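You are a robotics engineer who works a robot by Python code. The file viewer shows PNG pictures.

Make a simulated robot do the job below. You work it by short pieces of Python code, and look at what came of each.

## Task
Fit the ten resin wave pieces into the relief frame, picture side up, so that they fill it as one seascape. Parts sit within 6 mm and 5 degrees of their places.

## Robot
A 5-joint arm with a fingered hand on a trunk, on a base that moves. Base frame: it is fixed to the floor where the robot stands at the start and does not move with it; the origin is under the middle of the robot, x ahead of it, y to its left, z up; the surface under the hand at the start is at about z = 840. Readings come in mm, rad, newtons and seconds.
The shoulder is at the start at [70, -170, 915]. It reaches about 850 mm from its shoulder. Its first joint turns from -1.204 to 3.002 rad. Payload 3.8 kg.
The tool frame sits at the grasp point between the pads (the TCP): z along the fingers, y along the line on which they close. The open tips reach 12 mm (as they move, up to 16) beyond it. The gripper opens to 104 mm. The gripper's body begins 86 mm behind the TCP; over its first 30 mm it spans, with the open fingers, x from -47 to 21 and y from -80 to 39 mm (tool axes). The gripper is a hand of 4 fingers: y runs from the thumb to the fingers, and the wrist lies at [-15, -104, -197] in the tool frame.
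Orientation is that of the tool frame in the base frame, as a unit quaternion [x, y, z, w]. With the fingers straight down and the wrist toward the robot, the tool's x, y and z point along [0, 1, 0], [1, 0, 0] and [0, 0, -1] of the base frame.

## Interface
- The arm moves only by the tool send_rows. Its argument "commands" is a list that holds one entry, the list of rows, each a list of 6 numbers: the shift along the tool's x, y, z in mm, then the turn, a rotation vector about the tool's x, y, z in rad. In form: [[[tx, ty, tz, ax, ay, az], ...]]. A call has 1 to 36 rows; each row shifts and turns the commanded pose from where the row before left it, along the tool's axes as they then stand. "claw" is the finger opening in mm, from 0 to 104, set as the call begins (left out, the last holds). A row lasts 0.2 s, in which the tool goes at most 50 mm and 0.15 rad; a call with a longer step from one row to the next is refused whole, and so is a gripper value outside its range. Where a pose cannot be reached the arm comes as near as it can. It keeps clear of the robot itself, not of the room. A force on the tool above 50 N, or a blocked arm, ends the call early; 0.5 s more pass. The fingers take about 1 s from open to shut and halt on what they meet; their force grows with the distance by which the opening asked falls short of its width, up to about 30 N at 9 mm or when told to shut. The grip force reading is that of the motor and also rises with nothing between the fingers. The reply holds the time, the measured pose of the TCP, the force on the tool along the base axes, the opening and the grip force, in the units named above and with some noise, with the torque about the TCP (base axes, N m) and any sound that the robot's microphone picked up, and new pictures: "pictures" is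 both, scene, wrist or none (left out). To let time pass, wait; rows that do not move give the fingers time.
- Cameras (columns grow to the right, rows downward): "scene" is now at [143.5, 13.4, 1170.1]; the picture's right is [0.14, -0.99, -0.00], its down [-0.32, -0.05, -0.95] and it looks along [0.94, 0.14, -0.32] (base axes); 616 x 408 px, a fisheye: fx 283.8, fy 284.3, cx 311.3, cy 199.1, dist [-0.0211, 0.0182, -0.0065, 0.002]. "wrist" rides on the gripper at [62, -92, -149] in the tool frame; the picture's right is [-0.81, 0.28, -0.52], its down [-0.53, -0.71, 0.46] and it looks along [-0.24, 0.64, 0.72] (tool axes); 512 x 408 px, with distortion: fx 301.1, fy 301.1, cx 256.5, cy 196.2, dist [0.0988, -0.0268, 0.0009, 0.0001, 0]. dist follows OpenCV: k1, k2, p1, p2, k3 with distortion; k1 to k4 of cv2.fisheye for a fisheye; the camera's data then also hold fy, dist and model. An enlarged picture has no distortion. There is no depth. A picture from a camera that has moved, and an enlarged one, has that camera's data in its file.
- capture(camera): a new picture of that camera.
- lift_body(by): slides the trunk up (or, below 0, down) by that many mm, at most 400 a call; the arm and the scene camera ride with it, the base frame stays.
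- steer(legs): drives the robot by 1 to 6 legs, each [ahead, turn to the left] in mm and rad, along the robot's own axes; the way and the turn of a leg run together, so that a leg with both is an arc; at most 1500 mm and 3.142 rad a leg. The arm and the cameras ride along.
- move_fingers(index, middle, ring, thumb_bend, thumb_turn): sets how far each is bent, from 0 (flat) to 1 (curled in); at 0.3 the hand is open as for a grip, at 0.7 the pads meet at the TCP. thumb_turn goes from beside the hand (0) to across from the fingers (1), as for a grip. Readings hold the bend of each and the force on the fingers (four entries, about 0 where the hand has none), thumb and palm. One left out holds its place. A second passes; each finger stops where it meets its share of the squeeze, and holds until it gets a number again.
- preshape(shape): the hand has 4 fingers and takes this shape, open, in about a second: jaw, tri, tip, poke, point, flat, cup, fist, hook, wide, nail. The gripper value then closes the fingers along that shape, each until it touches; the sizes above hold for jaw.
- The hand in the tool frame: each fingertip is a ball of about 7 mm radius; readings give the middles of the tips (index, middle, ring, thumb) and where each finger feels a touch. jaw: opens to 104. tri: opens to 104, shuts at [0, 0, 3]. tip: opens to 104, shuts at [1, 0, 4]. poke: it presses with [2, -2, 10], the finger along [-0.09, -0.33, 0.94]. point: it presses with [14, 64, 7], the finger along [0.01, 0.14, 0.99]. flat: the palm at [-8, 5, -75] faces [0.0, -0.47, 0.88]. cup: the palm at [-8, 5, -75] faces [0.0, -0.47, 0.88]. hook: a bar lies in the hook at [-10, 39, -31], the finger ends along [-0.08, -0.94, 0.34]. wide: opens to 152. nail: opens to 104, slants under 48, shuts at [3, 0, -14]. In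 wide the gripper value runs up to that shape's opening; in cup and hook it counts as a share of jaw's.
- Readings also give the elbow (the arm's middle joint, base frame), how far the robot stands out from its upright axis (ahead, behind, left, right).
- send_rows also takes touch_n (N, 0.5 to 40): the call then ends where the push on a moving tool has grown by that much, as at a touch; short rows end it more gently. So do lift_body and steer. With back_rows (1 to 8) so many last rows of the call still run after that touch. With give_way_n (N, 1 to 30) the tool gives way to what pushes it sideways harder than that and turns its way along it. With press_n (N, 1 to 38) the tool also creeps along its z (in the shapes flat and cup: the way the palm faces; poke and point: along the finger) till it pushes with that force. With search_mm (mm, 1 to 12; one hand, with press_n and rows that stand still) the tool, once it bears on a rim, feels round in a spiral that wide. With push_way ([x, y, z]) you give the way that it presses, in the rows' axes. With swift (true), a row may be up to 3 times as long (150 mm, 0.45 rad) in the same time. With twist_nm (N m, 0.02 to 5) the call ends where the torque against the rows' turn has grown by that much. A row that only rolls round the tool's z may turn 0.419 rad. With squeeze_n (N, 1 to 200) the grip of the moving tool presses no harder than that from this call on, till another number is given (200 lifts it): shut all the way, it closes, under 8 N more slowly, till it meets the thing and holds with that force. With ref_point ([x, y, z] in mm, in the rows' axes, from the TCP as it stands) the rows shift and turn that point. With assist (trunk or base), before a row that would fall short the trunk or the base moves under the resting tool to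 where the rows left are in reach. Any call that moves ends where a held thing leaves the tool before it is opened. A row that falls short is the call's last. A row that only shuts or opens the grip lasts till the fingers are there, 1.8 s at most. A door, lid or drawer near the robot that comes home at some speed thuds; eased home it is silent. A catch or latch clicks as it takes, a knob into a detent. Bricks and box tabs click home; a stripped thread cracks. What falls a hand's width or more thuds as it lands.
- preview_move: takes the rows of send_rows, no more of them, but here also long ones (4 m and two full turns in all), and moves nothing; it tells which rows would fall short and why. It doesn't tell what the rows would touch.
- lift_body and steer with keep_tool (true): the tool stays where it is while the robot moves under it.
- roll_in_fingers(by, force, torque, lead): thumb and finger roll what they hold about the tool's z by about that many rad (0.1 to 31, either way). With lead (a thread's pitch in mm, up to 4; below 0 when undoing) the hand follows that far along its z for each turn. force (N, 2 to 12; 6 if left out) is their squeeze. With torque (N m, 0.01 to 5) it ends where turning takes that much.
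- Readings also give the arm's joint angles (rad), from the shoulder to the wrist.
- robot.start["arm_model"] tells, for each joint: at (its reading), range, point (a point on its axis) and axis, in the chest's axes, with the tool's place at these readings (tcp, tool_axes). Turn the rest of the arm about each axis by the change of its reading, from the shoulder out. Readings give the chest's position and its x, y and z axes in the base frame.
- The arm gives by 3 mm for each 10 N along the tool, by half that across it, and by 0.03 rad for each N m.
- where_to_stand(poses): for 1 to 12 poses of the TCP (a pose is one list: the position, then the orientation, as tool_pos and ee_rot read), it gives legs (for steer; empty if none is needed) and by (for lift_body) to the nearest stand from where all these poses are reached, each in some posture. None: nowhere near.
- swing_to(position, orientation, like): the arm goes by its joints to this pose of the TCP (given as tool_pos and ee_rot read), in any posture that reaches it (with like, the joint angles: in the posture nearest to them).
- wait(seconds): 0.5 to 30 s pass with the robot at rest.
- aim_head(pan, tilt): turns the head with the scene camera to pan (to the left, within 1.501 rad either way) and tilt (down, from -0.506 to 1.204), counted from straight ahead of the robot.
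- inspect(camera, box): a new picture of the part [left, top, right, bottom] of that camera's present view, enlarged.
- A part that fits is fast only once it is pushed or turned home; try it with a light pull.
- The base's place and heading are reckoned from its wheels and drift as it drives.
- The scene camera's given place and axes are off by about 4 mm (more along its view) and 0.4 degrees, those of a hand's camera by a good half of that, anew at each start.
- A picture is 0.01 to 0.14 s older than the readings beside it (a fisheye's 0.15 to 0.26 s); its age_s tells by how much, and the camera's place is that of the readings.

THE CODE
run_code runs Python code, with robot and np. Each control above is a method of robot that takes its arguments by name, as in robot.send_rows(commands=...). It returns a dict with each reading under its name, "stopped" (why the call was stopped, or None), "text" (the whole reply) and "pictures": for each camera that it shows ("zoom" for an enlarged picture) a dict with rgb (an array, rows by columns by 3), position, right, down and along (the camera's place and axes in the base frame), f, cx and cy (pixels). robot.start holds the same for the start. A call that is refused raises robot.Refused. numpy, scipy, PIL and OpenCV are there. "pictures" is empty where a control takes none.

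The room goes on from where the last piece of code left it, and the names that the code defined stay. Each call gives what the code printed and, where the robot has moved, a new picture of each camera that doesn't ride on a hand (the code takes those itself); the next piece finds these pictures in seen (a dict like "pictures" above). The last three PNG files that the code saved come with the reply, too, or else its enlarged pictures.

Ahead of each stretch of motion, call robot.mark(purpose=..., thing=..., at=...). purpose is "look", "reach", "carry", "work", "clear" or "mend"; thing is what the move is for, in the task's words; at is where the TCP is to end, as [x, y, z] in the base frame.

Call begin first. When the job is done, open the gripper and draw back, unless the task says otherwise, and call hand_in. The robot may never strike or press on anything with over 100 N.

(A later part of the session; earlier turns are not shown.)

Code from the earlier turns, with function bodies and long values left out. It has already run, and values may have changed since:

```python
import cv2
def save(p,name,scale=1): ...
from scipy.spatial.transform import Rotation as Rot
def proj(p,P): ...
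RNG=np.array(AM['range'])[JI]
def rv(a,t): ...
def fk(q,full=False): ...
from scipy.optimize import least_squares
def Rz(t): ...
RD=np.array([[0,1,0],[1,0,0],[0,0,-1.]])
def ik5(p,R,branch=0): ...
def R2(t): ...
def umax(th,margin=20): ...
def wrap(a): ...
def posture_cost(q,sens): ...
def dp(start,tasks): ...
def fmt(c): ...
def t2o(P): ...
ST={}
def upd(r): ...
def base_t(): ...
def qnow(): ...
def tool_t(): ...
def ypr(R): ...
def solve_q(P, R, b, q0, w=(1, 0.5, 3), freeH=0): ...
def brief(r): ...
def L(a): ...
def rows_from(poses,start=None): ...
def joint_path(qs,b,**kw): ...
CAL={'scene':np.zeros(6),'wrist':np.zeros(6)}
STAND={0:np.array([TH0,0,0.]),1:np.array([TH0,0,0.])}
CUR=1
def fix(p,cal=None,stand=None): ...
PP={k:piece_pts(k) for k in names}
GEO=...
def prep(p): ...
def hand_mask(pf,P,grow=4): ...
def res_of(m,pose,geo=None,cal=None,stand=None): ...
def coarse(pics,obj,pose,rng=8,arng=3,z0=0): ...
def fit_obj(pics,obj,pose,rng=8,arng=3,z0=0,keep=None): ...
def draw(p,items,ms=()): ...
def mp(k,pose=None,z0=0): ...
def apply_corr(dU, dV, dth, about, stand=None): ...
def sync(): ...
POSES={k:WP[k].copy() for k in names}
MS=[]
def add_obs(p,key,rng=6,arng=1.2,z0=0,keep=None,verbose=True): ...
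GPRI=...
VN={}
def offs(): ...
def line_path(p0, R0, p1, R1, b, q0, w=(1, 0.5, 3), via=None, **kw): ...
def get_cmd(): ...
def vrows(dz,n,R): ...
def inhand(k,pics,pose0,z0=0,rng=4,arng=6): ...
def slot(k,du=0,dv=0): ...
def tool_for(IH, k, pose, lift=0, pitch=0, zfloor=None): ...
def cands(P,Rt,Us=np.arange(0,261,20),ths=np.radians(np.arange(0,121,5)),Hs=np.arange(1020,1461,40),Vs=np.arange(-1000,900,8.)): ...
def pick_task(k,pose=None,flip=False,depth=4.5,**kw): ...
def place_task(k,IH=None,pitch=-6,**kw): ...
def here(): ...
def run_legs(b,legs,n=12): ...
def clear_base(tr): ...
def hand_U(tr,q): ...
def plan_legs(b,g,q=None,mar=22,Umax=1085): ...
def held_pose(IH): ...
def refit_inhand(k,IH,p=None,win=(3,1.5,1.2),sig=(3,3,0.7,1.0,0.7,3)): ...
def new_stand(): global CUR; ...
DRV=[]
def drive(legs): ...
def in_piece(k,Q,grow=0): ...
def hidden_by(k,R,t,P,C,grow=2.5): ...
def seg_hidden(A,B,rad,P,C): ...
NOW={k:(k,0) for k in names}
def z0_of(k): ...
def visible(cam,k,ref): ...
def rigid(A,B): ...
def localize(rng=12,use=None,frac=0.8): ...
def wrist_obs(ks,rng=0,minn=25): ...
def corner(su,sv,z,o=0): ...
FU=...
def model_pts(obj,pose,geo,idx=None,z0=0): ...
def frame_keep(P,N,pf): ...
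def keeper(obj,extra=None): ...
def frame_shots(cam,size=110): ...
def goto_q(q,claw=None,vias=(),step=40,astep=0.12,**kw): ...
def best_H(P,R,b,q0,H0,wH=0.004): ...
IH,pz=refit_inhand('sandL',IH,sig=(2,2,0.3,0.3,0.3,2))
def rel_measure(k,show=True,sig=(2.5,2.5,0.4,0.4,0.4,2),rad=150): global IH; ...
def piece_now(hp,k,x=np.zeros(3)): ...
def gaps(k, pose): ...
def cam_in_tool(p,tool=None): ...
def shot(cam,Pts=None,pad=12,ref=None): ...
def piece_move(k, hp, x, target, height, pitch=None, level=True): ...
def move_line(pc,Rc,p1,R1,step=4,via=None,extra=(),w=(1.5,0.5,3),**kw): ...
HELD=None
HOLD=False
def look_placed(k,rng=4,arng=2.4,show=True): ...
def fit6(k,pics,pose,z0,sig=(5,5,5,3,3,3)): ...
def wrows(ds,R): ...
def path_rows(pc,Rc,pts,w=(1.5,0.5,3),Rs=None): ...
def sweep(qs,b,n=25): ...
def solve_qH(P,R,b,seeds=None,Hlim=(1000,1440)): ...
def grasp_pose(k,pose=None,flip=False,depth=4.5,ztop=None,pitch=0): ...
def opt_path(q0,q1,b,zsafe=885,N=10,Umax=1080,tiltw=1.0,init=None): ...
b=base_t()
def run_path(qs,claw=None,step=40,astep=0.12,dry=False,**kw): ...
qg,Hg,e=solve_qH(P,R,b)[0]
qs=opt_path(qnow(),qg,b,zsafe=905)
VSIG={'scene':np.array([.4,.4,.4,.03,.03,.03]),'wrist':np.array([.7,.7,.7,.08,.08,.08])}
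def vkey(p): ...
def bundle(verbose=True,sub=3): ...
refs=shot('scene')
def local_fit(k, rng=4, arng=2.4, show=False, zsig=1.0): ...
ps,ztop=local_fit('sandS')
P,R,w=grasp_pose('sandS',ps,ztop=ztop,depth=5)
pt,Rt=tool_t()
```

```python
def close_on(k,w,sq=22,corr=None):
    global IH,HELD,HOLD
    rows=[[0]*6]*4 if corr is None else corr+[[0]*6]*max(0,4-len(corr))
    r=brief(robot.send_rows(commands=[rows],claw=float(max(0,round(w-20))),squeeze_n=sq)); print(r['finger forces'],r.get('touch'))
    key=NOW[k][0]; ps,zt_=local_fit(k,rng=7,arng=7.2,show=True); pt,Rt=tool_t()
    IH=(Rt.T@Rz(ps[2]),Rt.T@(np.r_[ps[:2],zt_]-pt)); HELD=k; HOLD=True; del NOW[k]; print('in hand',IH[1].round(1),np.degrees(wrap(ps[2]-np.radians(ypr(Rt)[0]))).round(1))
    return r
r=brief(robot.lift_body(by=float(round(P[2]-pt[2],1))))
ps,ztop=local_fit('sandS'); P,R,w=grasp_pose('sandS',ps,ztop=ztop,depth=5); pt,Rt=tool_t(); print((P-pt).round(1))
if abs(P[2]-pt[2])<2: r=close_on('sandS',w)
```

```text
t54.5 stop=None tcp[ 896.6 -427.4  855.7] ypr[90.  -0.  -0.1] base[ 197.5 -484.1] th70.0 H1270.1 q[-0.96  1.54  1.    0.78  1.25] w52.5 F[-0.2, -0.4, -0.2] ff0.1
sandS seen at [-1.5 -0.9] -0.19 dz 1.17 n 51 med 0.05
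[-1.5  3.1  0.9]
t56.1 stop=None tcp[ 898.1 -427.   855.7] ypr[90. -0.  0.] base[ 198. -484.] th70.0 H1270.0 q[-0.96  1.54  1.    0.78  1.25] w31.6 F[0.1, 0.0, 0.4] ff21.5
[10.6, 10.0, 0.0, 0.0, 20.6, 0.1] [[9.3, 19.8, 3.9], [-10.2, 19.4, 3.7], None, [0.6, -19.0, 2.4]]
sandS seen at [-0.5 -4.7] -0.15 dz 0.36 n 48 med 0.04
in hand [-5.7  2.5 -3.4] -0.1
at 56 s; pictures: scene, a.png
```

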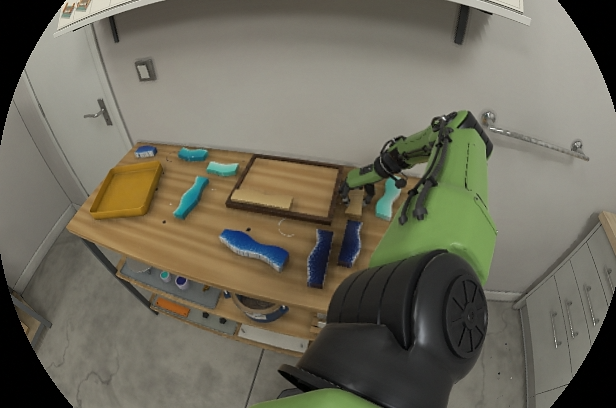

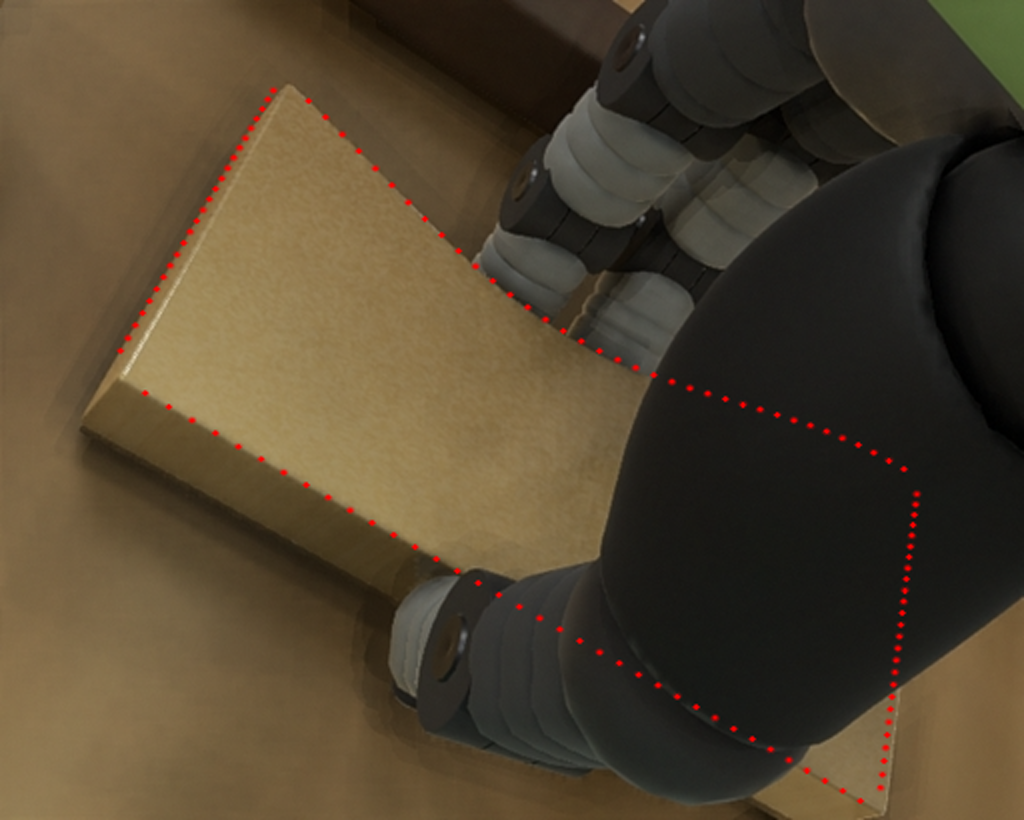

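```python
_mpf=model_pts
def model_pts(obj,pose,geo,idx=None,z0=0):
    if obj=='frame' or idx is None: return _mpf(obj,pose,geo,idx,z0)
    n=len(PP[obj][0]); P,N=_mpf(obj,pose,geo,idx%n,z0); up=np.array([0,0,1.]) if len(pose)==3 else pose[0][:,2]
    return P-np.outer(idx>=n,up)*(geo[obj[:4]]-3.0),N
def measure(p,obj,pose,win=2.0,z0=0,thr=2.0,keep=None):
    prep(p); pf=fix(p); P,N=model_pts(obj,pose,GEO,z0=z0); up=np.array([0,0,1.]) if len(pose)==3 else pose[0][:,2]; T=np.cross(up,N); ids=np.arange(len(P))
    ok=np.ones(len(P),bool) if keep is None else keep(P,N,pf)
    if obj!='frame':
        D=pf['position']-P; gap=(D*N).sum(1)/(D@up)*(GEO[obj[:4]]-3.0); gz=(gap>0.25)&(gap<3.2)
        if obj in NOW and NOW[obj][1]: ok&=~(gz&(gap>0.8))
        else: ids=np.where(gz,ids+len(P),ids); P,N=model_pts(obj,pose,GEO,ids,z0)
    uv=proj(pf,P); t=proj(pf,P+T)-uv; t/=np.maximum(np.linalg.norm(t,axis=1,keepdims=True),1e-9); n=np.stack([t[:,1],-t[:,0]],1)
    sc=((proj(pf,P+N)-uv)*n).sum(1); n*=np.sign(sc)[:,None]; sc=np.abs(sc)
    H,W=p['rgb'].shape[:2]; wpx=np.maximum(win*sc,1.5)
    ok&=(uv[:,0]>wpx+4)&(uv[:,0]<W-wpx-5)&(uv[:,1]>wpx+4)&(uv[:,1]<H-wpx-5)&~hand_mask(pf,P)&(sc>1e-3)
    idx=np.where(ok)[0]
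    if len(idx)==0: return None
    ss=np.linspace(-1,1,41); off=ss[None]*wpx[idx,None]
    def samp(o):
        acc=0
        for a in (-2,-1,0,1,2):
            X=uv[idx,None]+n[idx,None]*o[...,None]+a*t[idx,None]
            acc=acc+cv2.remap(p['lab'],X[...,0].astype(np.float32),X[...,1].astype(np.float32),cv2.INTER_LINEAR)
        return acc/5
    g=np.linalg.norm((samp(off+0.7)-samp(off-0.7))*[0.8,1.3,1.3],axis=-1)/1.4
    j=(g*np.exp(-(ss/1.3)**2)).argmax(1); gm=g[np.arange(len(idx)),j]; good=(gm>thr)&(j>0)&(j<40)
    idx=idx[good]; o=off[np.arange(len(j)),j][good]
    if len(idx)==0: return None
    return dict(p=p,obj=obj,idx=ids[idx],uv=uv[idx]+n[idx]*o[:,None],n=n[idx],sc=sc[idx],z0=z0,g=gm[good])
IH,pz=refit_inhand('sandS',IH,sig=(2.5,2.5,0.6,0.1,0.1,2)); print(IH[1].round(1))
save(draw(pz,[('sandS',held_pose(IH))]),'a.png',2)
# next stands; keeping the present one counts as a candidate
def with_here(C,P,R,b=None):
    b=base_t() if b is None else b; add=[]
    for th in np.radians(np.arange(-40,40.1,2.5)):
        bb=np.r_[b[:2],b[2]+th]
        if bb[0]>umax(bb[2],12): continue
        for q,H,e in solve_qH(P,R,bb):
            if np.abs(e).max()<0.4 and np.minimum(q-RNG[:,0],RNG[:,1]-q).min()>0.1 and q[2]>0.45: add.append(np.r_[bb,H,q,posture_cost(q,0.)+np.clip(0.7-q[2],0,None)*8,0])
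    return np.r_[C,np.array(add).reshape(-1,11)]
def posture_cost(q,sens):
    m=np.minimum(q-RNG[:,0],RNG[:,1]-q).copy(); m[...,2]=np.minimum(q[...,2]-0.25,RNG[2,1]-q[...,2])
    return (np.clip(0.3-m,0,None)**2).sum(-1)*60+np.clip(np.degrees(sens)-0.2,0,None)*20
Pt,Rt_=tool_for(IH,'sandS',slot('sandS',2.5),3.5,-6)
T=[('place sandS',with_here(cands(Pt,Rt_),Pt,Rt_)),pick_task('mintS',flip=True)]
path,c_=dp(here(),T)
for (nm,_),c in zip(T,path): print(nm,fmt(c))
```

```text
in hand change [-0.02 -1.15  0.03 -0.02  0.03  0.21] n 53 med 0.07
[-6.9  2.4 -3.4]
place sandS U120 V-659 th70 H1260 q[ 0.78  0.58  0.81 -1.31  0.87] cost0.0 sens-0.03
pick mintS U200 V-309 th70 H1260 q[ 0.75  0.62  0.73 -1.1   0.79] cost0.0 sens-0.05
at 56 s; pictures: a.png
```

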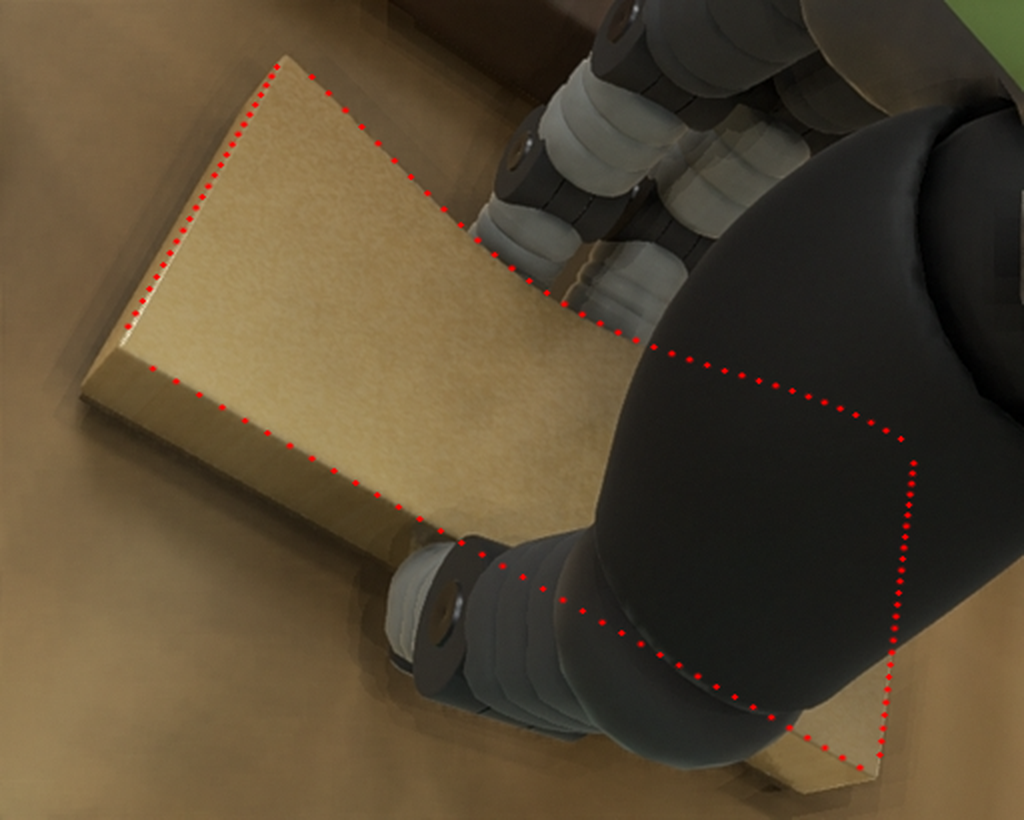

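```python
g=path[0]; b=base_t()
def straightish(b,g,P,R):
    # a single leg, if one gets there
    best=None
    d0=(g[:2]-b[:2])@[np.cos((b[2]+g[2])/2),np.sin((b[2]+g[2])/2)]; ph=wrap(g[2]-b[2]); ph=0 if abs(ph)<0.02 else ph
    for d in d0+np.arange(-60,61,2.):
        e_=run_legs(b,[[d,ph]])[-1]; p=np.r_[R2(-e_[2])@(P[:2]-e_[:2]),P[2]-g[3]]; q,e,ok=ik5(p,Rz(-e_[2])@R)
        if ok and (best is None or abs(e)<best[0]): best=(abs(e),[[float(round(d,1)),float(round(ph,4))]],np.r_[e_,g[3],q])
    return best
e_,legs,g=straightish(b,g,Pt,Rt_); print(e_,legs,g.round(2))
robot.mark(purpose='carry',thing='short sand wave piece',at=L(t2o(Pt)))
r=brief(robot.lift_body(by=65)); print(r['finger forces'])
r=drive(legs)
pics=localize(); bundle(False); print(base_t())
IH,pz=refit_inhand('sandS',IH,sig=(2.5,2.5,0.6,0.5,0.5,2))
Pt,Rt_=tool_for(IH,'sandS',slot('sandS',2.5),3.5,-6); q,Hf,e=best_H(Pt,Rt_,base_t(),g[4:9],g[3],wH=0.01); print(q.round(2),Hf,e.round(2))
qs=opt_path(qnow(),q,base_t(),zsafe=890); print(sweep(qs,base_t(),11).round())
```

```text
0.001387841120653477 [[-189.0, 0.0]] [ 133.31 -661.66    1.22 1260.      0.74    0.57    0.89   -1.35    0.89]
t57.5 stop=None tcp[ 898.4 -426.5  919.7] ypr[90.2  0.   0.2] base[ 199.2 -484.6] th70.0 H1333.8 q[-0.96  1.54  1.    0.78  1.26] w31.5 F[0.1, 0.1, 0.4] ff22.3
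[10.6, 9.9, 0.0, 0.1, 20.6, 0.0]
t59.2 stop=None tcp[ 830.5 -608.4  919.8] ypr[90.2 -0.1  0.2] base[ 131.7 -664.2] th70.0 H1332.1 q[-0.96  1.54  1.    0.78  1.26] w31.3 F[0.2, 0.4, -1.1] ff22.0
expected [ 134.5 -662.1] 70.0
  mintS [-4.   1.5] 0.28 (117, 0.06)
  tealL [-3.7  1.1] 0.15 (159, 0.18)
  tealS [-4.8  1.2] 0.36 (123, 0.12)
  blueS [-6.4 -0.5] -0.03 (100, 0.15)
  blueL [-2.5  1.5] 0.22 (173, 0.11)
  navyL [-1.5  2.3] 0.17 (149, 0.11)
  navyS [-1.3  2.7] 0.11 (131, 0.07)
corr [-3.5  1.4] 0.22
[ 131.60863496 -665.53830817    1.21880105 1332.1       ]
in hand change [ 0.21 -1.06 -1.44  0.12  0.32  0.59] n 49 med 0.06
[ 0.79  0.58  0.94 -1.45  0.87] 1219.441486201503 [0.28 0.64 0.02]
[[ 832. -610.  920.  892.  937. 1117. 1302.   90.   -0.    0.]
 [ 863. -562.  930.  888.  974. 1106. 1280.   80.   10.   -5.]
 [ 888. -522.  937.  889. 1000. 1089. 1248.   70.   19.   -7.]
 [ 907. -487.  938.  891. 1016. 1070. 1210.   58.   26.   -5.]
 [ 920. -456.  938.  895. 1023. 1057. 1173.   46.   30.   -2.]
 [ 929. -426.  936.  894. 1020. 1053. 1142.   33.   30.    2.]
 [ 929. -394.  937.  890. 1007. 1063. 1121.   22.   27.    5.]
 [ 921. -365.  941.  893.  985. 1084. 1113.   13.   21.    7.]
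 [ 904. -337.  949.  904.  955. 1114. 1116.    6.   13.    6.]
 [ 877. -312.  964.  927.  931. 1151. 1131.    2.    4.    4.]
 [ 839. -290.  985.  954.  898. 1193. 1154.   -1.   -6.    0.]]
at 59 s; pictures: scene, 265_zoom.png, 266_zoom.png, 268_zoom.png
```

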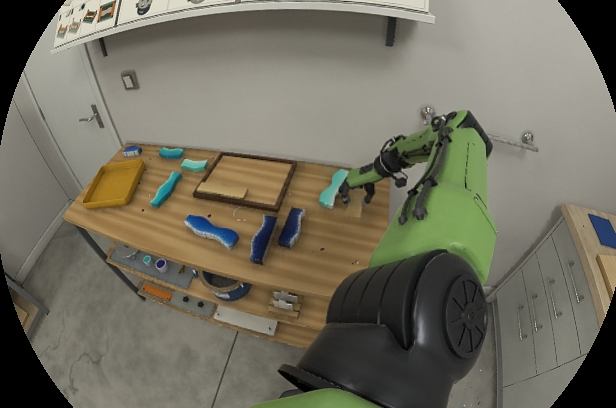

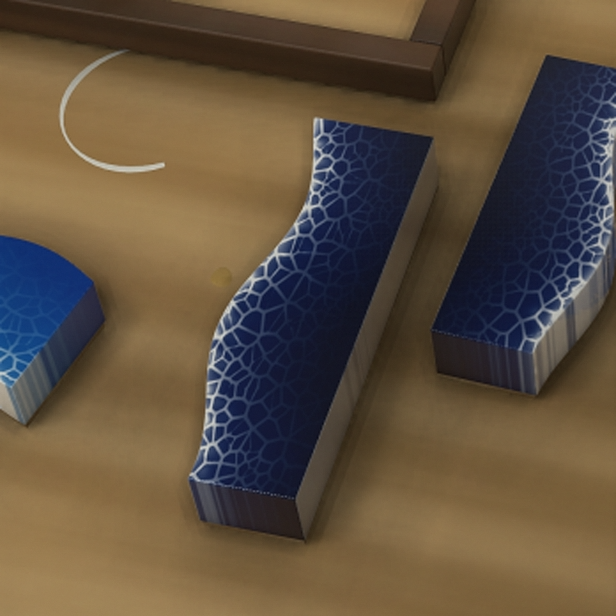

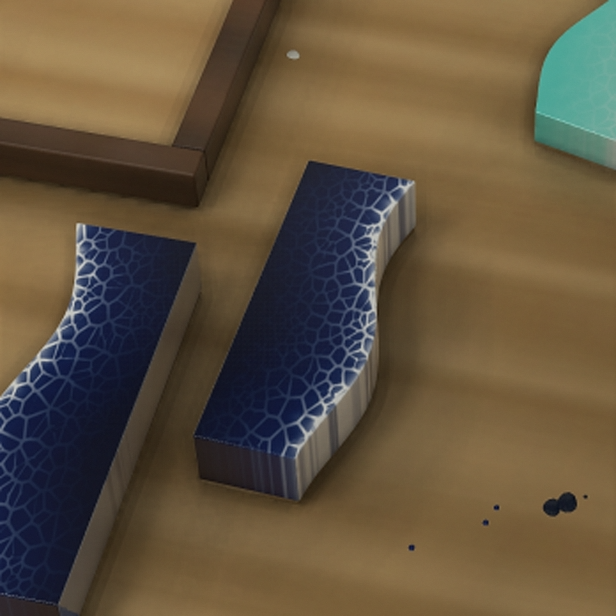

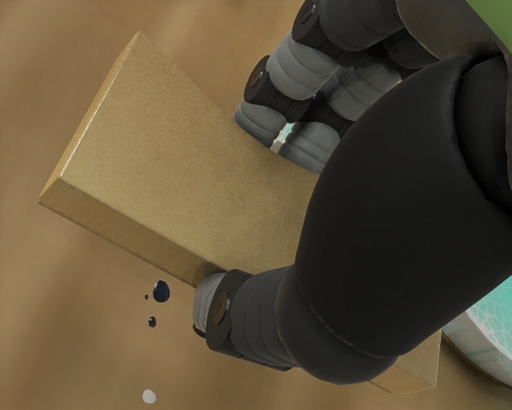

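```python
def plan_place(k,tg,pitch,hc,q0,H0,wp=0.35,wH=0.012):
    Pt,Rt_=tool_for(IH,k,tg,hc,pitch); b=base_t()
    q,p,R_,Hf,e=solve_q(Pt,Rt_,np.r_[b[:3],H0],q0,w=(2,wp,4),freeH=wH)
    # keep the piece's underside centre on target after the left-over tilt
    bot=IH[1]-IH[0]@[0,0,GEO[k[:4]]]; Pt2=Pt+Rt_@bot-R_@bot
    q,p,R_,_,e2=solve_q(Pt2,R_,np.r_[b[:3],Hf],q,w=(2,wp,4)); print('place q',q.round(2),'H',round(Hf,1),'left-over',(e+e2).round(2))
    return q,Hf
q,Hf=plan_place('sandS',slot('sandS',3.0),-6,3.5,q,1265)
qs=opt_path(qnow(),q,base_t(),zsafe=890); sw=sweep(qs,base_t()); print(sw[:,3].min(),sw[:,4].max())
r=run_path(qs)
r=brief(robot.lift_body(by=float(round(Hf+17-base_t()[3],1))))
```

```text
place q [ 0.8   0.58  0.89 -1.42  0.86] H 1229.8 left-over [0.07 1.35 0.01]
888.1939583484094 1026.2424199051616
t60.2 stop=None tcp[ 857.7 -570.2  927.9] ypr[81.8  8.6 -4.8] base[ 130.7 -668.9] th69.8 H1334.1 q[-0.78  1.46  1.04  0.61  1.26] w31.3 F[0.1, 0.1, -2.0] ff22.3
t61.7 stop=None tcp[ 858.6 -567.9  854.9] ypr[82.1  8.5 -5. ] base[ 123.5 -670.4] th69.8 H1245.8 q[-0.79  1.48  1.03  0.63  1.28] w32.3 F[-5.4, -7.0, 33.4] ff22.3
at 62 s; pictures: scene
```

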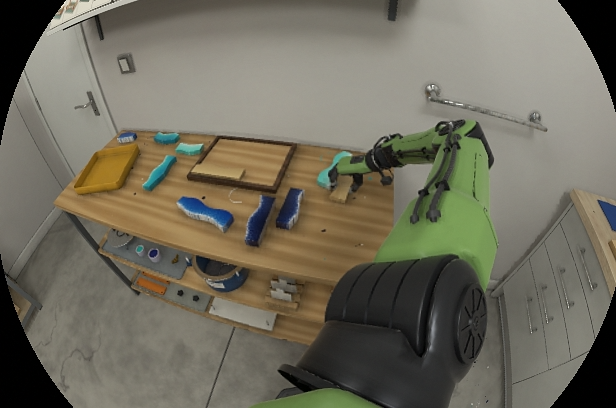

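```python
def frame_keep(P,N,pf):
    C=pf['position']; D=C-P; face=(D*N).sum(1)/np.linalg.norm(D,axis=1); ty=FU[:,2]
    s_=(GEO['frame']-GEO['floor']+1)/D[:,2]; Q=P[:,:2]+D[:,:2]*s_[:,None]-POSES['frame'][:2]
    return np.where(ty==2,(face>0.02)&(np.abs(Q[:,0])<GEO['fu']/2+0.01)&(np.abs(Q[:,1])<GEO['fv']/2+0.01),face<-0.02)
def rel_measure(k,show=True,sig=(2.5,2.5,0.7,0.5,0.5,2),rad=190):
    global IH
    ref=shot('wrist'); hp=held_pose(IH); P=model_pts(k,hp,GEO)[0]; pf=fix(ref); ok=~hand_mask(pf,P)
    IH,pz=refit_inhand(k,IH,shot('wrist',P[ok],pad=16,ref=ref),sig=sig); hp=held_pose(IH); c=hp[1]
    objs=['frame']+[j for j in NOW if NOW[j][1]]; jobs=[]; pics=[pz]
    for j in objs:
        P,ok=visible('wrist',j,ref); ok&=np.linalg.norm(P[:,:2]-c[:2],axis=1)<rad; uv=proj(pf,P); left=ok.copy(); n=0
        while left.sum()>=8 and n<3:
            i=np.where(left)[0]; cnt=[(left&(np.abs(uv-uv[a]).max(1)<100)).sum() for a in i]; a=i[np.argmax(cnt)]; sel=left&(np.abs(uv-uv[a]).max(1)<100); left&=~sel; n+=1
            if sel.sum()>=6: jobs.append((j,shot('wrist',P[sel],pad=12,ref=ref),sel))
    def ps(j,x):
        p0=POSES['frame'] if j=='frame' else POSES[NOW[j][0]]; return np.r_[c[:2]+R2(np.radians(x[2]))@(p0[:2]-c[:2])+x[:2],p0[2]+np.radians(x[2])]
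    zt0=GEO['zt']; x=np.zeros(4)
    def rs(m,x): return res_of(m,ps(m['obj'],x),dict(GEO,zt=zt0+x[3]))
    try:
        for win in (3.0,2.0,1.2,1.0):
            GEO['zt']=zt0+x[3]
            ms=[m for m in (measure(p,j,ps(j,x),win,0 if j=='frame' else GEO['floor'],keep=lambda P,N,pf,sel=sel: sel) for j,p,sel in jobs) if m]
            s_=least_squares(lambda x: np.r_[np.concatenate([rs(m,x)/np.hypot(0.7 if m['obj']=='frame' else 0.4,0.8/m['sc']) for m in ms]),x/[1.2,1.2,0.2,0.8]],x,loss='soft_l1'); x=s_.x
        print('surroundings offset',x.round(2),'sd',np.sqrt(np.diag(np.linalg.inv(s_.jac.T@s_.jac))).round(2),[(m['obj'],len(m['idx']),float(np.median(np.abs(rs(m,x))).round(2))) for m in ms])
        GEO['zt']=zt0+x[3]
        if show:
            p=shot('wrist',np.r_[model_pts(k,hp,GEO)[0],[c+[-60,110,-20],c+[50,110,-20]]],pad=14,ref=ref)
            save(cv2.resize(draw(p,[(k,hp)]+[(j,ps(j,x),0 if j=='frame' else GEO['floor']) for j in objs]),None,fx=2.6,fy=2.6,interpolation=cv2.INTER_CUBIC),'a.png')
    finally: GEO['zt']=zt0
    pn=piece_now(hp,k,x); print('piece',pn[0].round(2),'height %.1f pitch %.1f roll %.1f'%pn[1:],gaps(k,np.r_[pn[0][:2],np.radians(pn[0][2])]))
    return x,hp
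def piece_now(hp,k,x=np.zeros(4)):
    bot=hp[1]-hp[0]@[0,0,GEO[k[:4]]]; e=Rot.from_matrix(hp[0]).as_euler('ZYX',degrees=True)
    return np.r_[bot[:2]-x[:2],e[0]-x[2]],bot[2]-GEO['zt']-GEO['floor']-x[3],-e[1],e[2]
x,hp=rel_measure('sandS'); print(slot('sandS',3),gaps('sandS',slot('sandS',3)),gaps('sandL',POSES['sandL@1']))
```

```text
in hand change [-0.08  0.26 -0.01  0.    0.    0.2 ] n 26 med 0.01
Traceback (most recent call last):
  File "code61", line 36, in <module>
    x,hp=rel_measure('sandS'); print(slot('sandS',3),gaps('sandS',slot('sandS',3)),gaps('sandL',POSES['sandL@1']))
         ~~~~~~~~~~~^^^^^^^^^
  File "code61", line 24, in rel_measure
    s_=least_squares(lambda x: np.r_[np.concatenate([rs(m,x)/np.hypot(0.7 if m['obj']=='frame' else 0.4,0.8/m['sc']) for m in ms]),x/[1.2,1.2,0.2,0.8]],x,loss='soft_l1'); x=s_.x
  File "code61", line 24, in <lambda>
    s_=least_squares(lambda x: np.r_[np.concatenate([rs(m,x)/np.hypot(0.7 if m['obj']=='frame' else 0.4,0.8/m['sc']) for m in ms]),x/[1.2,1.2,0.2,0.8]],x,loss='soft_l1'); x=s_.x
                                     ~~~~~~~~~~~~~~^^^^^^^^^^^^^^^^^^^^^^^^^^^^^^^^^^^^^^^^^^^^^^^^^^^^^^^^^^^^^^^^^^^^^^^^^^^^^^^
ValueError: need at least one array to concatenate
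at 62 s; pictures: 278_zoom.png
```

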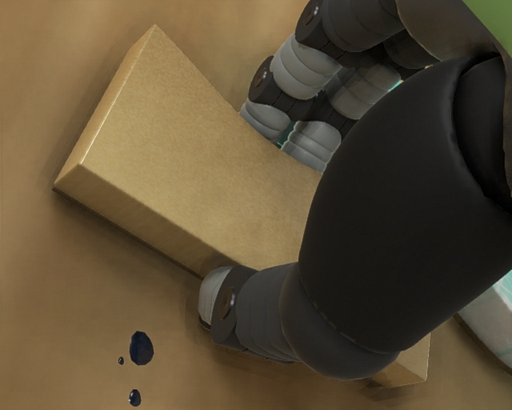

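```python
print(r['text'])
robot.mark(purpose='mend',thing='short sand wave piece',at=L(t2o([858,-570,930])))
r=brief(robot.lift_body(by=88)); print(r['text'])
print(open('printed.txt').read()[-300:])
refs=shot('scene'); P_,ok=visible('scene','mintL',refs); p=shot('scene',P_,pad=14,ref=refs); save(draw(p,[('mintL',POSES['mintL'])]),'b.png',1.5)
save(draw(shot('wrist'),[('mintL',POSES['mintL']),('sandS',held_pose(IH)),('navyS',POSES['navyS']),('frame',POSES['frame'])]),'a.png',2)
```

```text
t: 61.7
tool_pos: [909.9, -486.3, 854.9]
ee_rot: [0.022, 0.996, 0.073, 0.045]
ft_force: [-5.4, -7.0, 33.4]
wrist_torque: [-0.24, 0.09, -0.02]
gripper_width: 32.3
finger_force: 22.3
shape: tri
bend: [0.57, 0.57, 1.0, 0.56, 1.0]
finger forces: [11.3, 20.3, 0.0, 0.0, 37.5, 0.0]
fingertips: [[8.1, 23.4, 4.6], [-9.2, 24.4, 3.7], [-24.0, -3.9, -65.8], [-0.4, -23.5, 2.3]]
touch: [[8.9, 18.9, 4.9], [-9.6, 25.1, 3.1], -, [2.0, -23.2, 6.4]]
joint angles: [-0.787, 1.48, 0.0, 1.026, 0.0, 0.632, 1.279]
elbow: [704.9, -720.9, 1200.6]
trunk travel left (down, up): [-697.0, 243.0]
robot x, y, heading: [198.0, -657.0, 1.322]
stands out: [403.0, 272.0, 309.0, 721.0]
chest position: [188.7, -661.5, 1245.8]
chest axes: [[0.2507, 0.9681, 0.0039], [-0.9681, 0.2507, -0.0049], [-0.0057, -0.0026, 1.0]]
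head pan, tilt: [-1.0, 0.801]
t63.3 stop=None tcp[ 858.5 -570.8  929.6] ypr[81.8  8.6 -4.6] base[ 131.3 -669.1] th69.8 H1332.6 q[-0.78  1.46  1.04  0.62  1.26] w31.8 F[-0.6, 0.6, -1.1] ff21.8
t: 63.3
tool_pos: [910.1, -489.2, 929.6]
ee_rot: [0.025, 0.996, 0.074, 0.042]
ft_force: [-0.6, 0.6, -1.1]
wrist_torque: [-0.01, 0.02, 0.04]
gripper_width: 31.8
finger_force: 21.8
shape: tri
bend: [0.57, 0.57, 1.0, 0.58, 1.0]
finger forces: [10.6, 9.7, 0.0, 0.0, 20.5, 0.1]
fingertips: [[8.1, 23.4, 4.6], [-9.2, 24.4, 3.7], [-24.0, -3.9, -65.8], [-1.5, -23.9, 1.7]]
touch: [[8.6, 19.4, 4.2], [-10.0, 20.1, 4.4], -, [-1.0, -19.3, 3.0]]
joint angles: [-0.784, 1.459, 0.0, 1.038, 0.0, 0.618, 1.262]
elbow: [702.4, -721.2, 1282.7]
trunk travel left (down, up): [-785.0, 155.0]
robot x, y, heading: [198.0, -656.9, 1.322]
stands out: [402.0, 272.0, 309.0, 724.0]
chest position: [196.4, -659.5, 1332.6]
chest axes: [[0.25, 0.9683, -0.0003], [-0.9683, 0.25, 0.0009], [0.0009, 0.0, 1.0]]
head pan, tilt: [-1.0, 0.801]
at 63 s; pictures: scene, b.png, a.png
```

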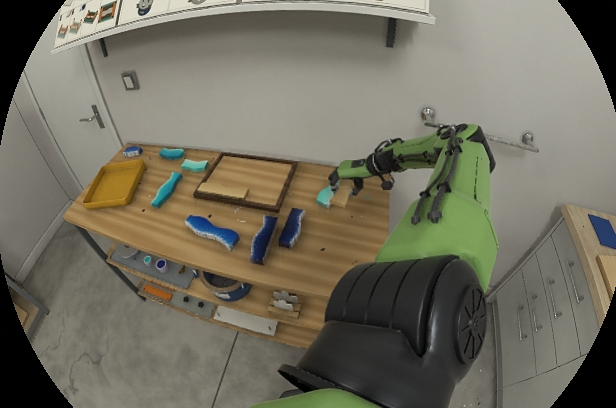

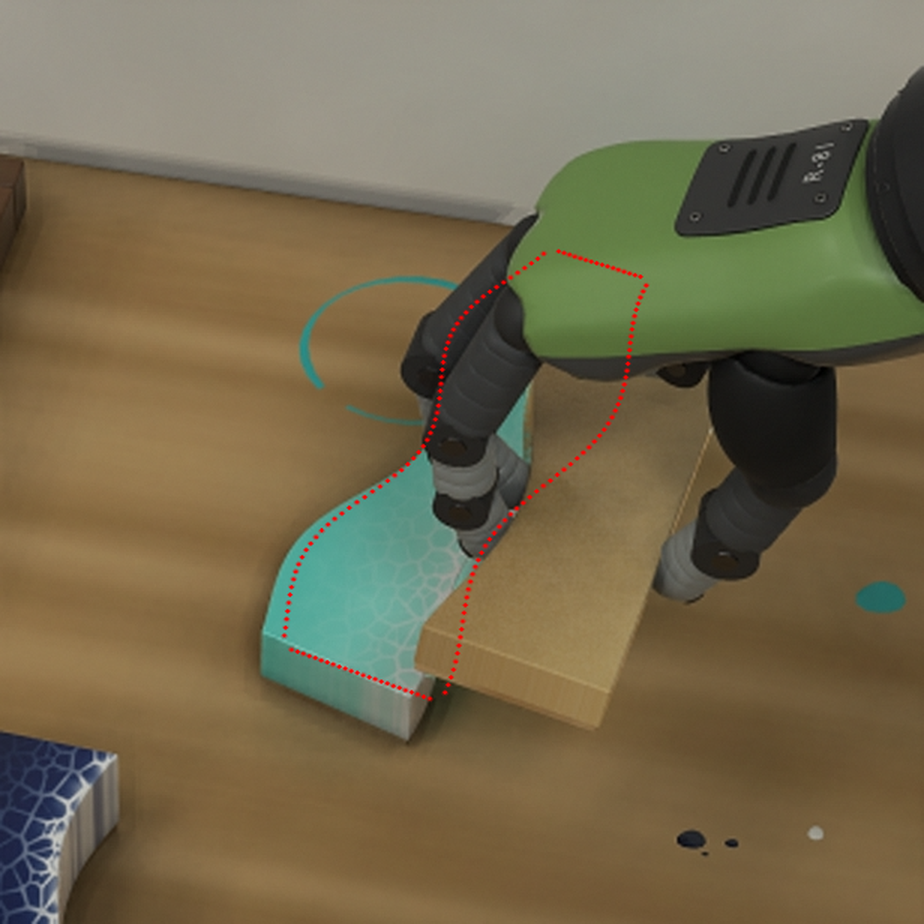

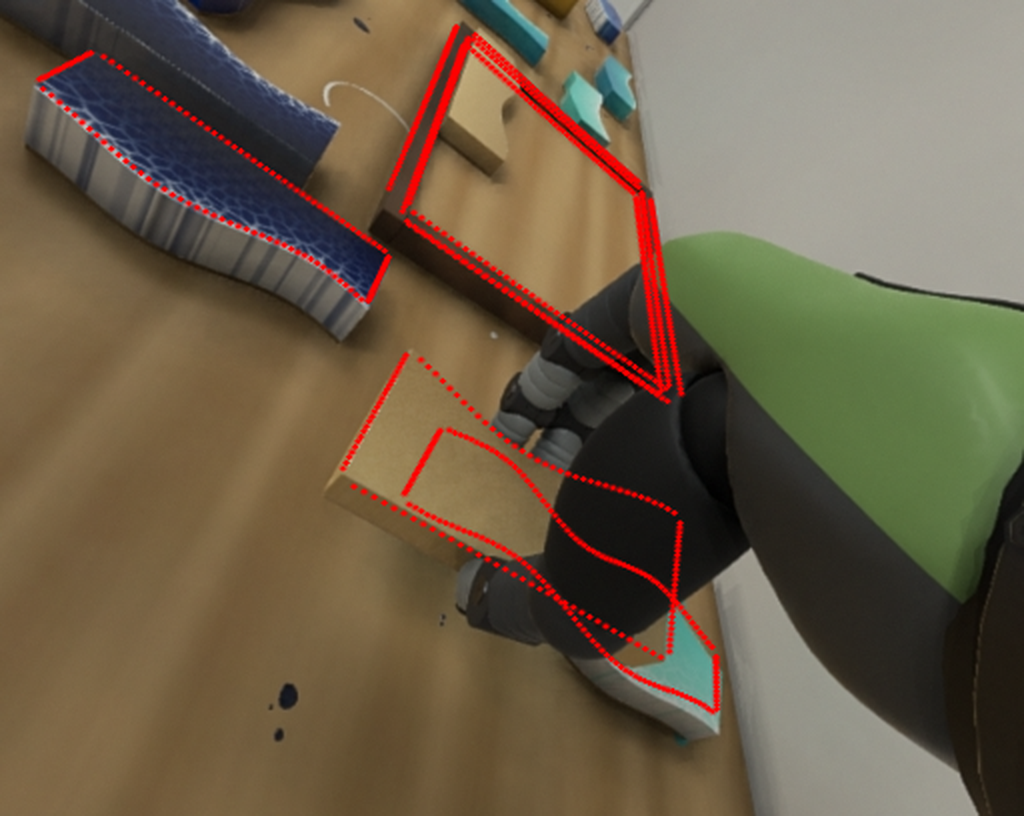

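```python
for k_,v in ST.items():
    if k_ not in r: print(repr(k_),v)
b=base_t(); pc,Rc=get_cmd(); print(pc,ypr(Rc),tool_t()[0],solve_q(pc,Rc,b,qnow(),w=(1,1,1))[4])
print(len(joint_path(qs,b,step=40,astep=0.12)))
```

```text
"joints allow a turn about the tool's z of" [0.0, 0.0]
'stopped in row 9' the force on the tool changed by as much as was asked; the commanded pose now lies on the row's line, as far along as the tool got
'mean force' [0.27, 0.08, 0.16]
'stopped in row 8' the force on the tool changed by as much as was asked; the commanded pose now lies on the row's line, as far along as the tool got
'stopped in row 4' the force on the tool changed by as much as was asked; the commanded pose now lies on the row's line, as far along as the tool got
'out of reach, approached as far as the arm can' row 3 (row 3: the arm can't take that pose from this posture; short by 13.0 mm and 0.052 rad)
[ 858.07258357 -570.14398631  929.72618408] [81.8201126   8.49640677 -4.65421793] [ 859.98397035 -570.20742374  930.06751576] [0.0137588  0.00147327 0.01005731]
20
at 63 s; pictures: scene
```

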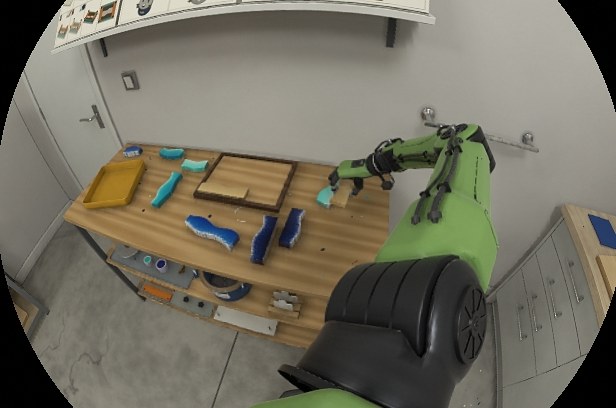

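```python
KNOWN=set(['stopped','text','pictures','t','tool_pos','ee_rot','ft_force','wrist_torque','gripper_width','finger_force','shape','bend','finger forces','fingertips','touch','joint angles','elbow',"joints allow a turn about the tool's z of",'trunk travel left (down, up)','robot x, y, heading','stands out','chest position','chest axes','head pan, tilt','mean force'])
_brief=brief
def brief(r):
    _brief(r); ex={k_:v for k_,v in r.items() if k_ not in KNOWN and not k_.startswith('stopped in')}
    if ex: print('   !!',ex)
    r['short']=any(k_.startswith('out of reach') for k_ in ex); return r
def fk_t(q,b):
    p,R,pts,ax=fk(q,True); Rb=Rz(b[2]); o=np.array([b[0],b[1],b[3]]); return Rb@p+o,Rb@R,pts@Rb.T+o
def joint_path(qs,b,step=40,astep=0.12):
    from scipy.interpolate import PchipInterpolator
    qs=np.array(qs); d=np.r_[0,np.cumsum(np.linalg.norm(np.diff(qs,axis=0),axis=1)**0.7+1e-9)]; f=PchipInterpolator(d/d[-1],qs)
    ss=np.linspace(0,1,161); Q=f(ss); ps=[fk_t(q,b)[:2] for q in Q]
    dd=[max(np.linalg.norm(b_[0]-a[0])/step,np.linalg.norm(Rot.from_matrix(a[1].T@b_[1]).as_rotvec())/astep,np.abs(q2-q1).max()/(0.16 if q1[1]<1.1 else 0.09)) for a,b_,q1,q2 in zip(ps[:-1],ps[1:],Q[:-1],Q[1:])]
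    cum=np.r_[0,np.cumsum(dd)]; tot=cum[-1]; wts=np.ones(max(1,int(np.ceil(tot))+(1 if tot>2 else 0)))
    if len(wts)>=4: wts[0]=0.5; wts[-1]=0.35; wts[-2]=0.75
    while tot/wts.sum()>1: wts=np.insert(wts,len(wts)//2,1.0)
    return [fk_t(f(np.interp(t,cum,ss)),b)[:2] for t in np.cumsum(wts)/wts.sum()*tot]
def run_path(qs,claw=None,step=42,astep=0.13,**kw):
    pc,Rc=get_cmd(); b=base_t(); q0=solve_q(pc,Rc,b,qs[0],w=(1,1,1))[0]; qs=np.array(qs); qs[0]=q0
    rows=rows_from(joint_path(qs,b,step=step,astep=astep),(pc,Rc)); assert len(rows)<=36,len(rows)
    pv=robot.preview_move(commands=[rows])
    if 'would fall short' in pv: print(len(rows),pv['text']); raise RuntimeError('preview falls short')
    if claw is not None: kw['claw']=claw
    r=brief(robot.send_rows(commands=[rows],**kw))
    if r['short'] or r['stopped'] or np.abs(qnow()-qs[-1]).max()>0.06: raise RuntimeError('did not arrive')
    return r
def lower_to(z,**kw):
    # trunk move that brings the TCP to height z
    r=brief(robot.lift_body(by=float(round(z-tool_t()[0][2],1)),**kw)); return r
new_stand(); pics=localize(use=['mintS','tealL','tealS','blueL','navyL','navyS']); bundle(False)
IH,pz=refit_inhand('sandS',IH,win=(4,2.5,1.5,1.2),sig=(2.5,2.5,1.5,2,2,2)); print(IH[1].round(1),Rot.from_matrix(IH[0]@RD).as_euler('xyz',degrees=True).round(1))
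save(draw(pz,[('sandS',held_pose(IH))]),'a.png',2)
```

```text
mintS [-1.  -5.3] -0.15 (117, 0.06)
  tealL [-0.3 -4.9] -0.13 (159, 0.13)
  tealS [-0.7 -5.5] -0.05 (123, 0.06)
  blueL [-0.4 -4.3] -0.07 (173, 0.07)
  navyL [-0.7 -4.1] -0.08 (149, 0.12)
  navyS [-1.1 -3.9] -0.1 (131, 0.07)
corr [-0.7 -4.7] -0.08
in hand change [ 0.68 -0.47 -0.9   1.27  0.9  -0.43] n 49 med 0.01
[-7.5  2.9 -3.1] [ 1.2  1.4 -0.4]
at 63 s; pictures: a.png
```

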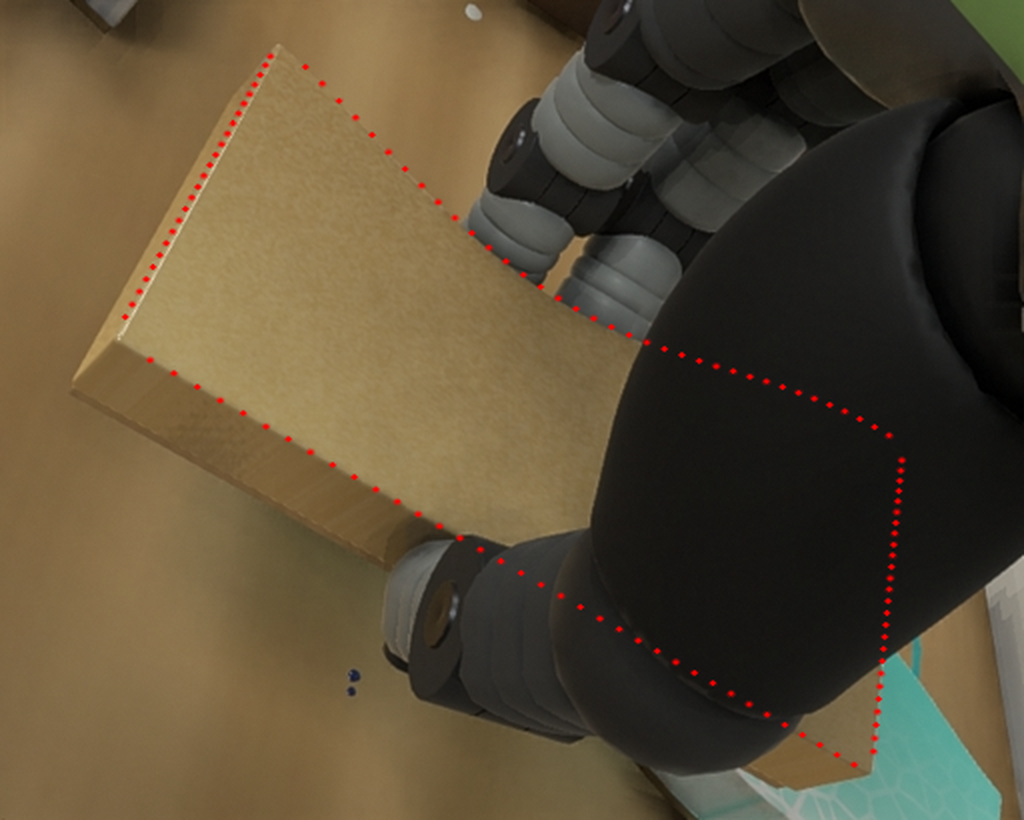

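```python
def drive(legs):
    b0=base_t(); exp=run_legs(b0,legs)[-1]; r=robot.steer(legs=legs); upd(r); b1=base_t()
    if r.get('stopped') or any(k_ not in KNOWN for k_ in r): print(r['text'])
    r=brief(robot.wait(seconds=0.5)); new_stand(); print('expected',exp[:2].round(1),np.degrees(exp[2]).round(1),'settled by',(base_t()-b1)[:2].round(1)); DRV.append((legs,b0,exp,base_t(),CUR)); return r
q,Hf=plan_place('sandS',slot('sandS',3.0),-6,3.5,q,1265)
qs=opt_path(qnow(),q,base_t(),zsafe=890); sw=sweep(qs,base_t()); print(sw[:,3].min(),sw[:,4].max())
robot.mark(purpose='carry',thing='short sand wave piece',at=L(t2o(fk_t(q,np.r_[base_t()[:3],Hf])[0])))
r=run_path(qs)
r=brief(robot.lift_body(by=float(round(Hf+20-base_t()[3],1))))
x,hp=rel_measure('sandS'); print(slot('sandS',3),gaps('sandS',slot('sandS',3)),gaps('sandL',POSES['sandL@1']))
```

```text
place q [ 0.85  0.58  0.88 -1.48  0.82] H 1210.3 left-over [0.23 3.61 0.03]
888.261652070833 1025.6808714209308
t67.4 stop=None tcp[ 839.4 -288.6 1000. ] ypr[-0.3 -8.6 -1. ] base[ 130.5 -665.3] th69.9 H1331.7 q[ 0.86  0.59  0.88 -1.48  0.82] w31.3 F[-0.3, -0.3, -0.6] ff22.3
t69.2 stop=None tcp[ 839.2 -287.9  898.5] ypr[-0.3 -8.5 -1.1] base[ 130.4 -665.3] th69.9 H1231.9 q[ 0.86  0.59  0.88 -1.48  0.82] w31.3 F[-0.6, -0.2, -1.6] ff22.1
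in hand change [-0.37 -0.27  0.12  0.16 -0.1  -0.27] n 51 med 0.0
surroundings offset [-3.   -0.65 -0.12  0.4 ] sd [0.22 0.45 0.1  0.47] [('frame', 23, 0.13), ('sandL', 64, 0.04)]
piece [ 840.95 -294.26    0.  ] height 29.8 pitch -9.6 roll 0.5 {'near': 4.2, 'right': 3.5, 'sandL': -2.1}
[ 839.77037853 -297.03788016    0.        ] {'near': 3.0, 'right': 0.7, 'sandL': 0.8} {'near': 0.3, 'left': 0.9}
at 69 s; pictures: scene, a.png
```

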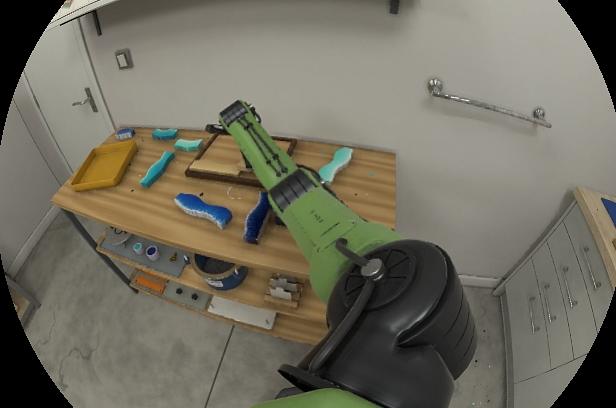

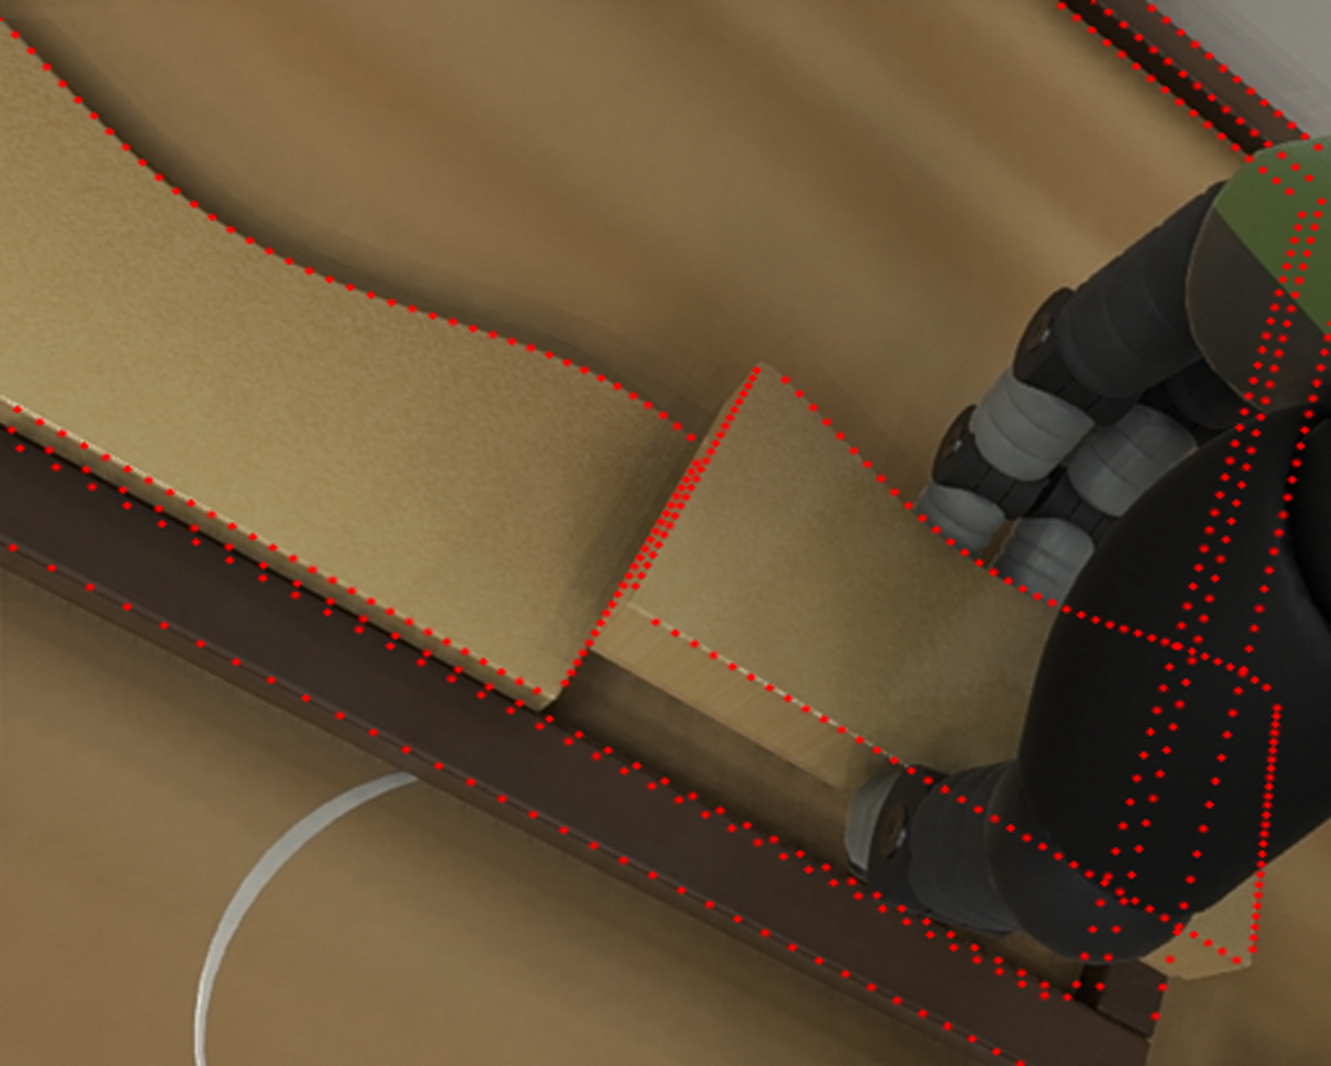

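```python
def piece_rows(k,hp,x,targets,pitch=None,w=(2,0.5,4)):
    # targets: list of (U,V,yaw,height) for the underside centre
    pc,Rc=get_cmd(); pn,h,pit,rol=piece_now(hp,k,x); bot=hp[1]-hp[0]@[0,0,GEO[k[:4]]]; pt,Rt=tool_t(); b=base_t(); q=qnow(); poses=[]
    bl=Rt.T@(bot-pt); botc=pc+Rc@bl; n=len(targets)
    for i,(U_,V_,yw,hh) in enumerate(targets):
        Rw=Rz(yw+np.radians(x[2]))@rv(np.array([0,1.,0]),-np.radians(pit if pitch is None else pitch)); dR=Rot.from_matrix(Rw@hp[0].T).as_rotvec()*min(1,(i+1)/2)
        R1=Rot.from_rotvec(dR).as_matrix()@Rc; nb=botc+[U_-pn[0],V_-pn[1],hh-h]
        q,p,R,_,e=solve_q(nb-R1@bl,R1,b,q,w); q,p,R,_,e2=solve_q(nb-R@bl,R,b,q,w); poses.append((p,R))
    print('left-over turn',(e+e2).round(2)); return rows_from(poses,(pc,Rc))
def seg(a,b,step):
    a,b=np.array(a,float),np.array(b,float); n=max(1,int(np.ceil(np.linalg.norm((b-a)[[0,1,3]])/step))); return [a+(b-a)*(i+1)/n for i in range(n)]
pn=piece_now(hp,'sandS',x); cur=np.r_[pn[0][:2],np.radians(pn[0][2]),pn[1]]; s_=slot('sandS',3)
A=np.r_[s_[0],s_[1]-1.8,0,25]; B=np.r_[s_[0],s_[1]-1.8,0,13.5]; C=np.r_[s_[0],s_[1]+3.2,0,13.5]
rows=piece_rows('sandS',hp,x,seg(cur,A,4)+seg(A,B,4)+seg(B,C,1.0),pitch=-8.5); print(len(rows))
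r=brief(robot.send_rows(commands=[rows],touch_n=3.5))
x,hp=rel_measure('sandS')
```

```text
left-over turn [0.26 1.86 0.03]
10
t71.6 stop=None tcp[ 839.1 -288.5  881.3] ypr[-0.2 -9.2 -1.3] base[ 130.6 -665.7] th69.9 H1231.9 q[ 0.86  0.58  0.82 -1.44  0.82] w31.3 F[1.1, -2.2, -1.5] ff21.5
in hand change [-0.05 -0.57 -0.2  -0.36  0.01 -0.16] n 51 med 0.07
surroundings offset [-1.5  -0.66 -0.03 -0.06] sd [0.27 0.44 0.11 0.41] [('frame', 14, 0.2), ('sandL', 58, 0.05)]
piece [ 839.26 -296.8    -0.17] height 11.6 pitch -10.3 roll -0.2 {'near': 2.3, 'right': 0.8, 'sandL': 0.4}
at 72 s; pictures: scene, a.png
```

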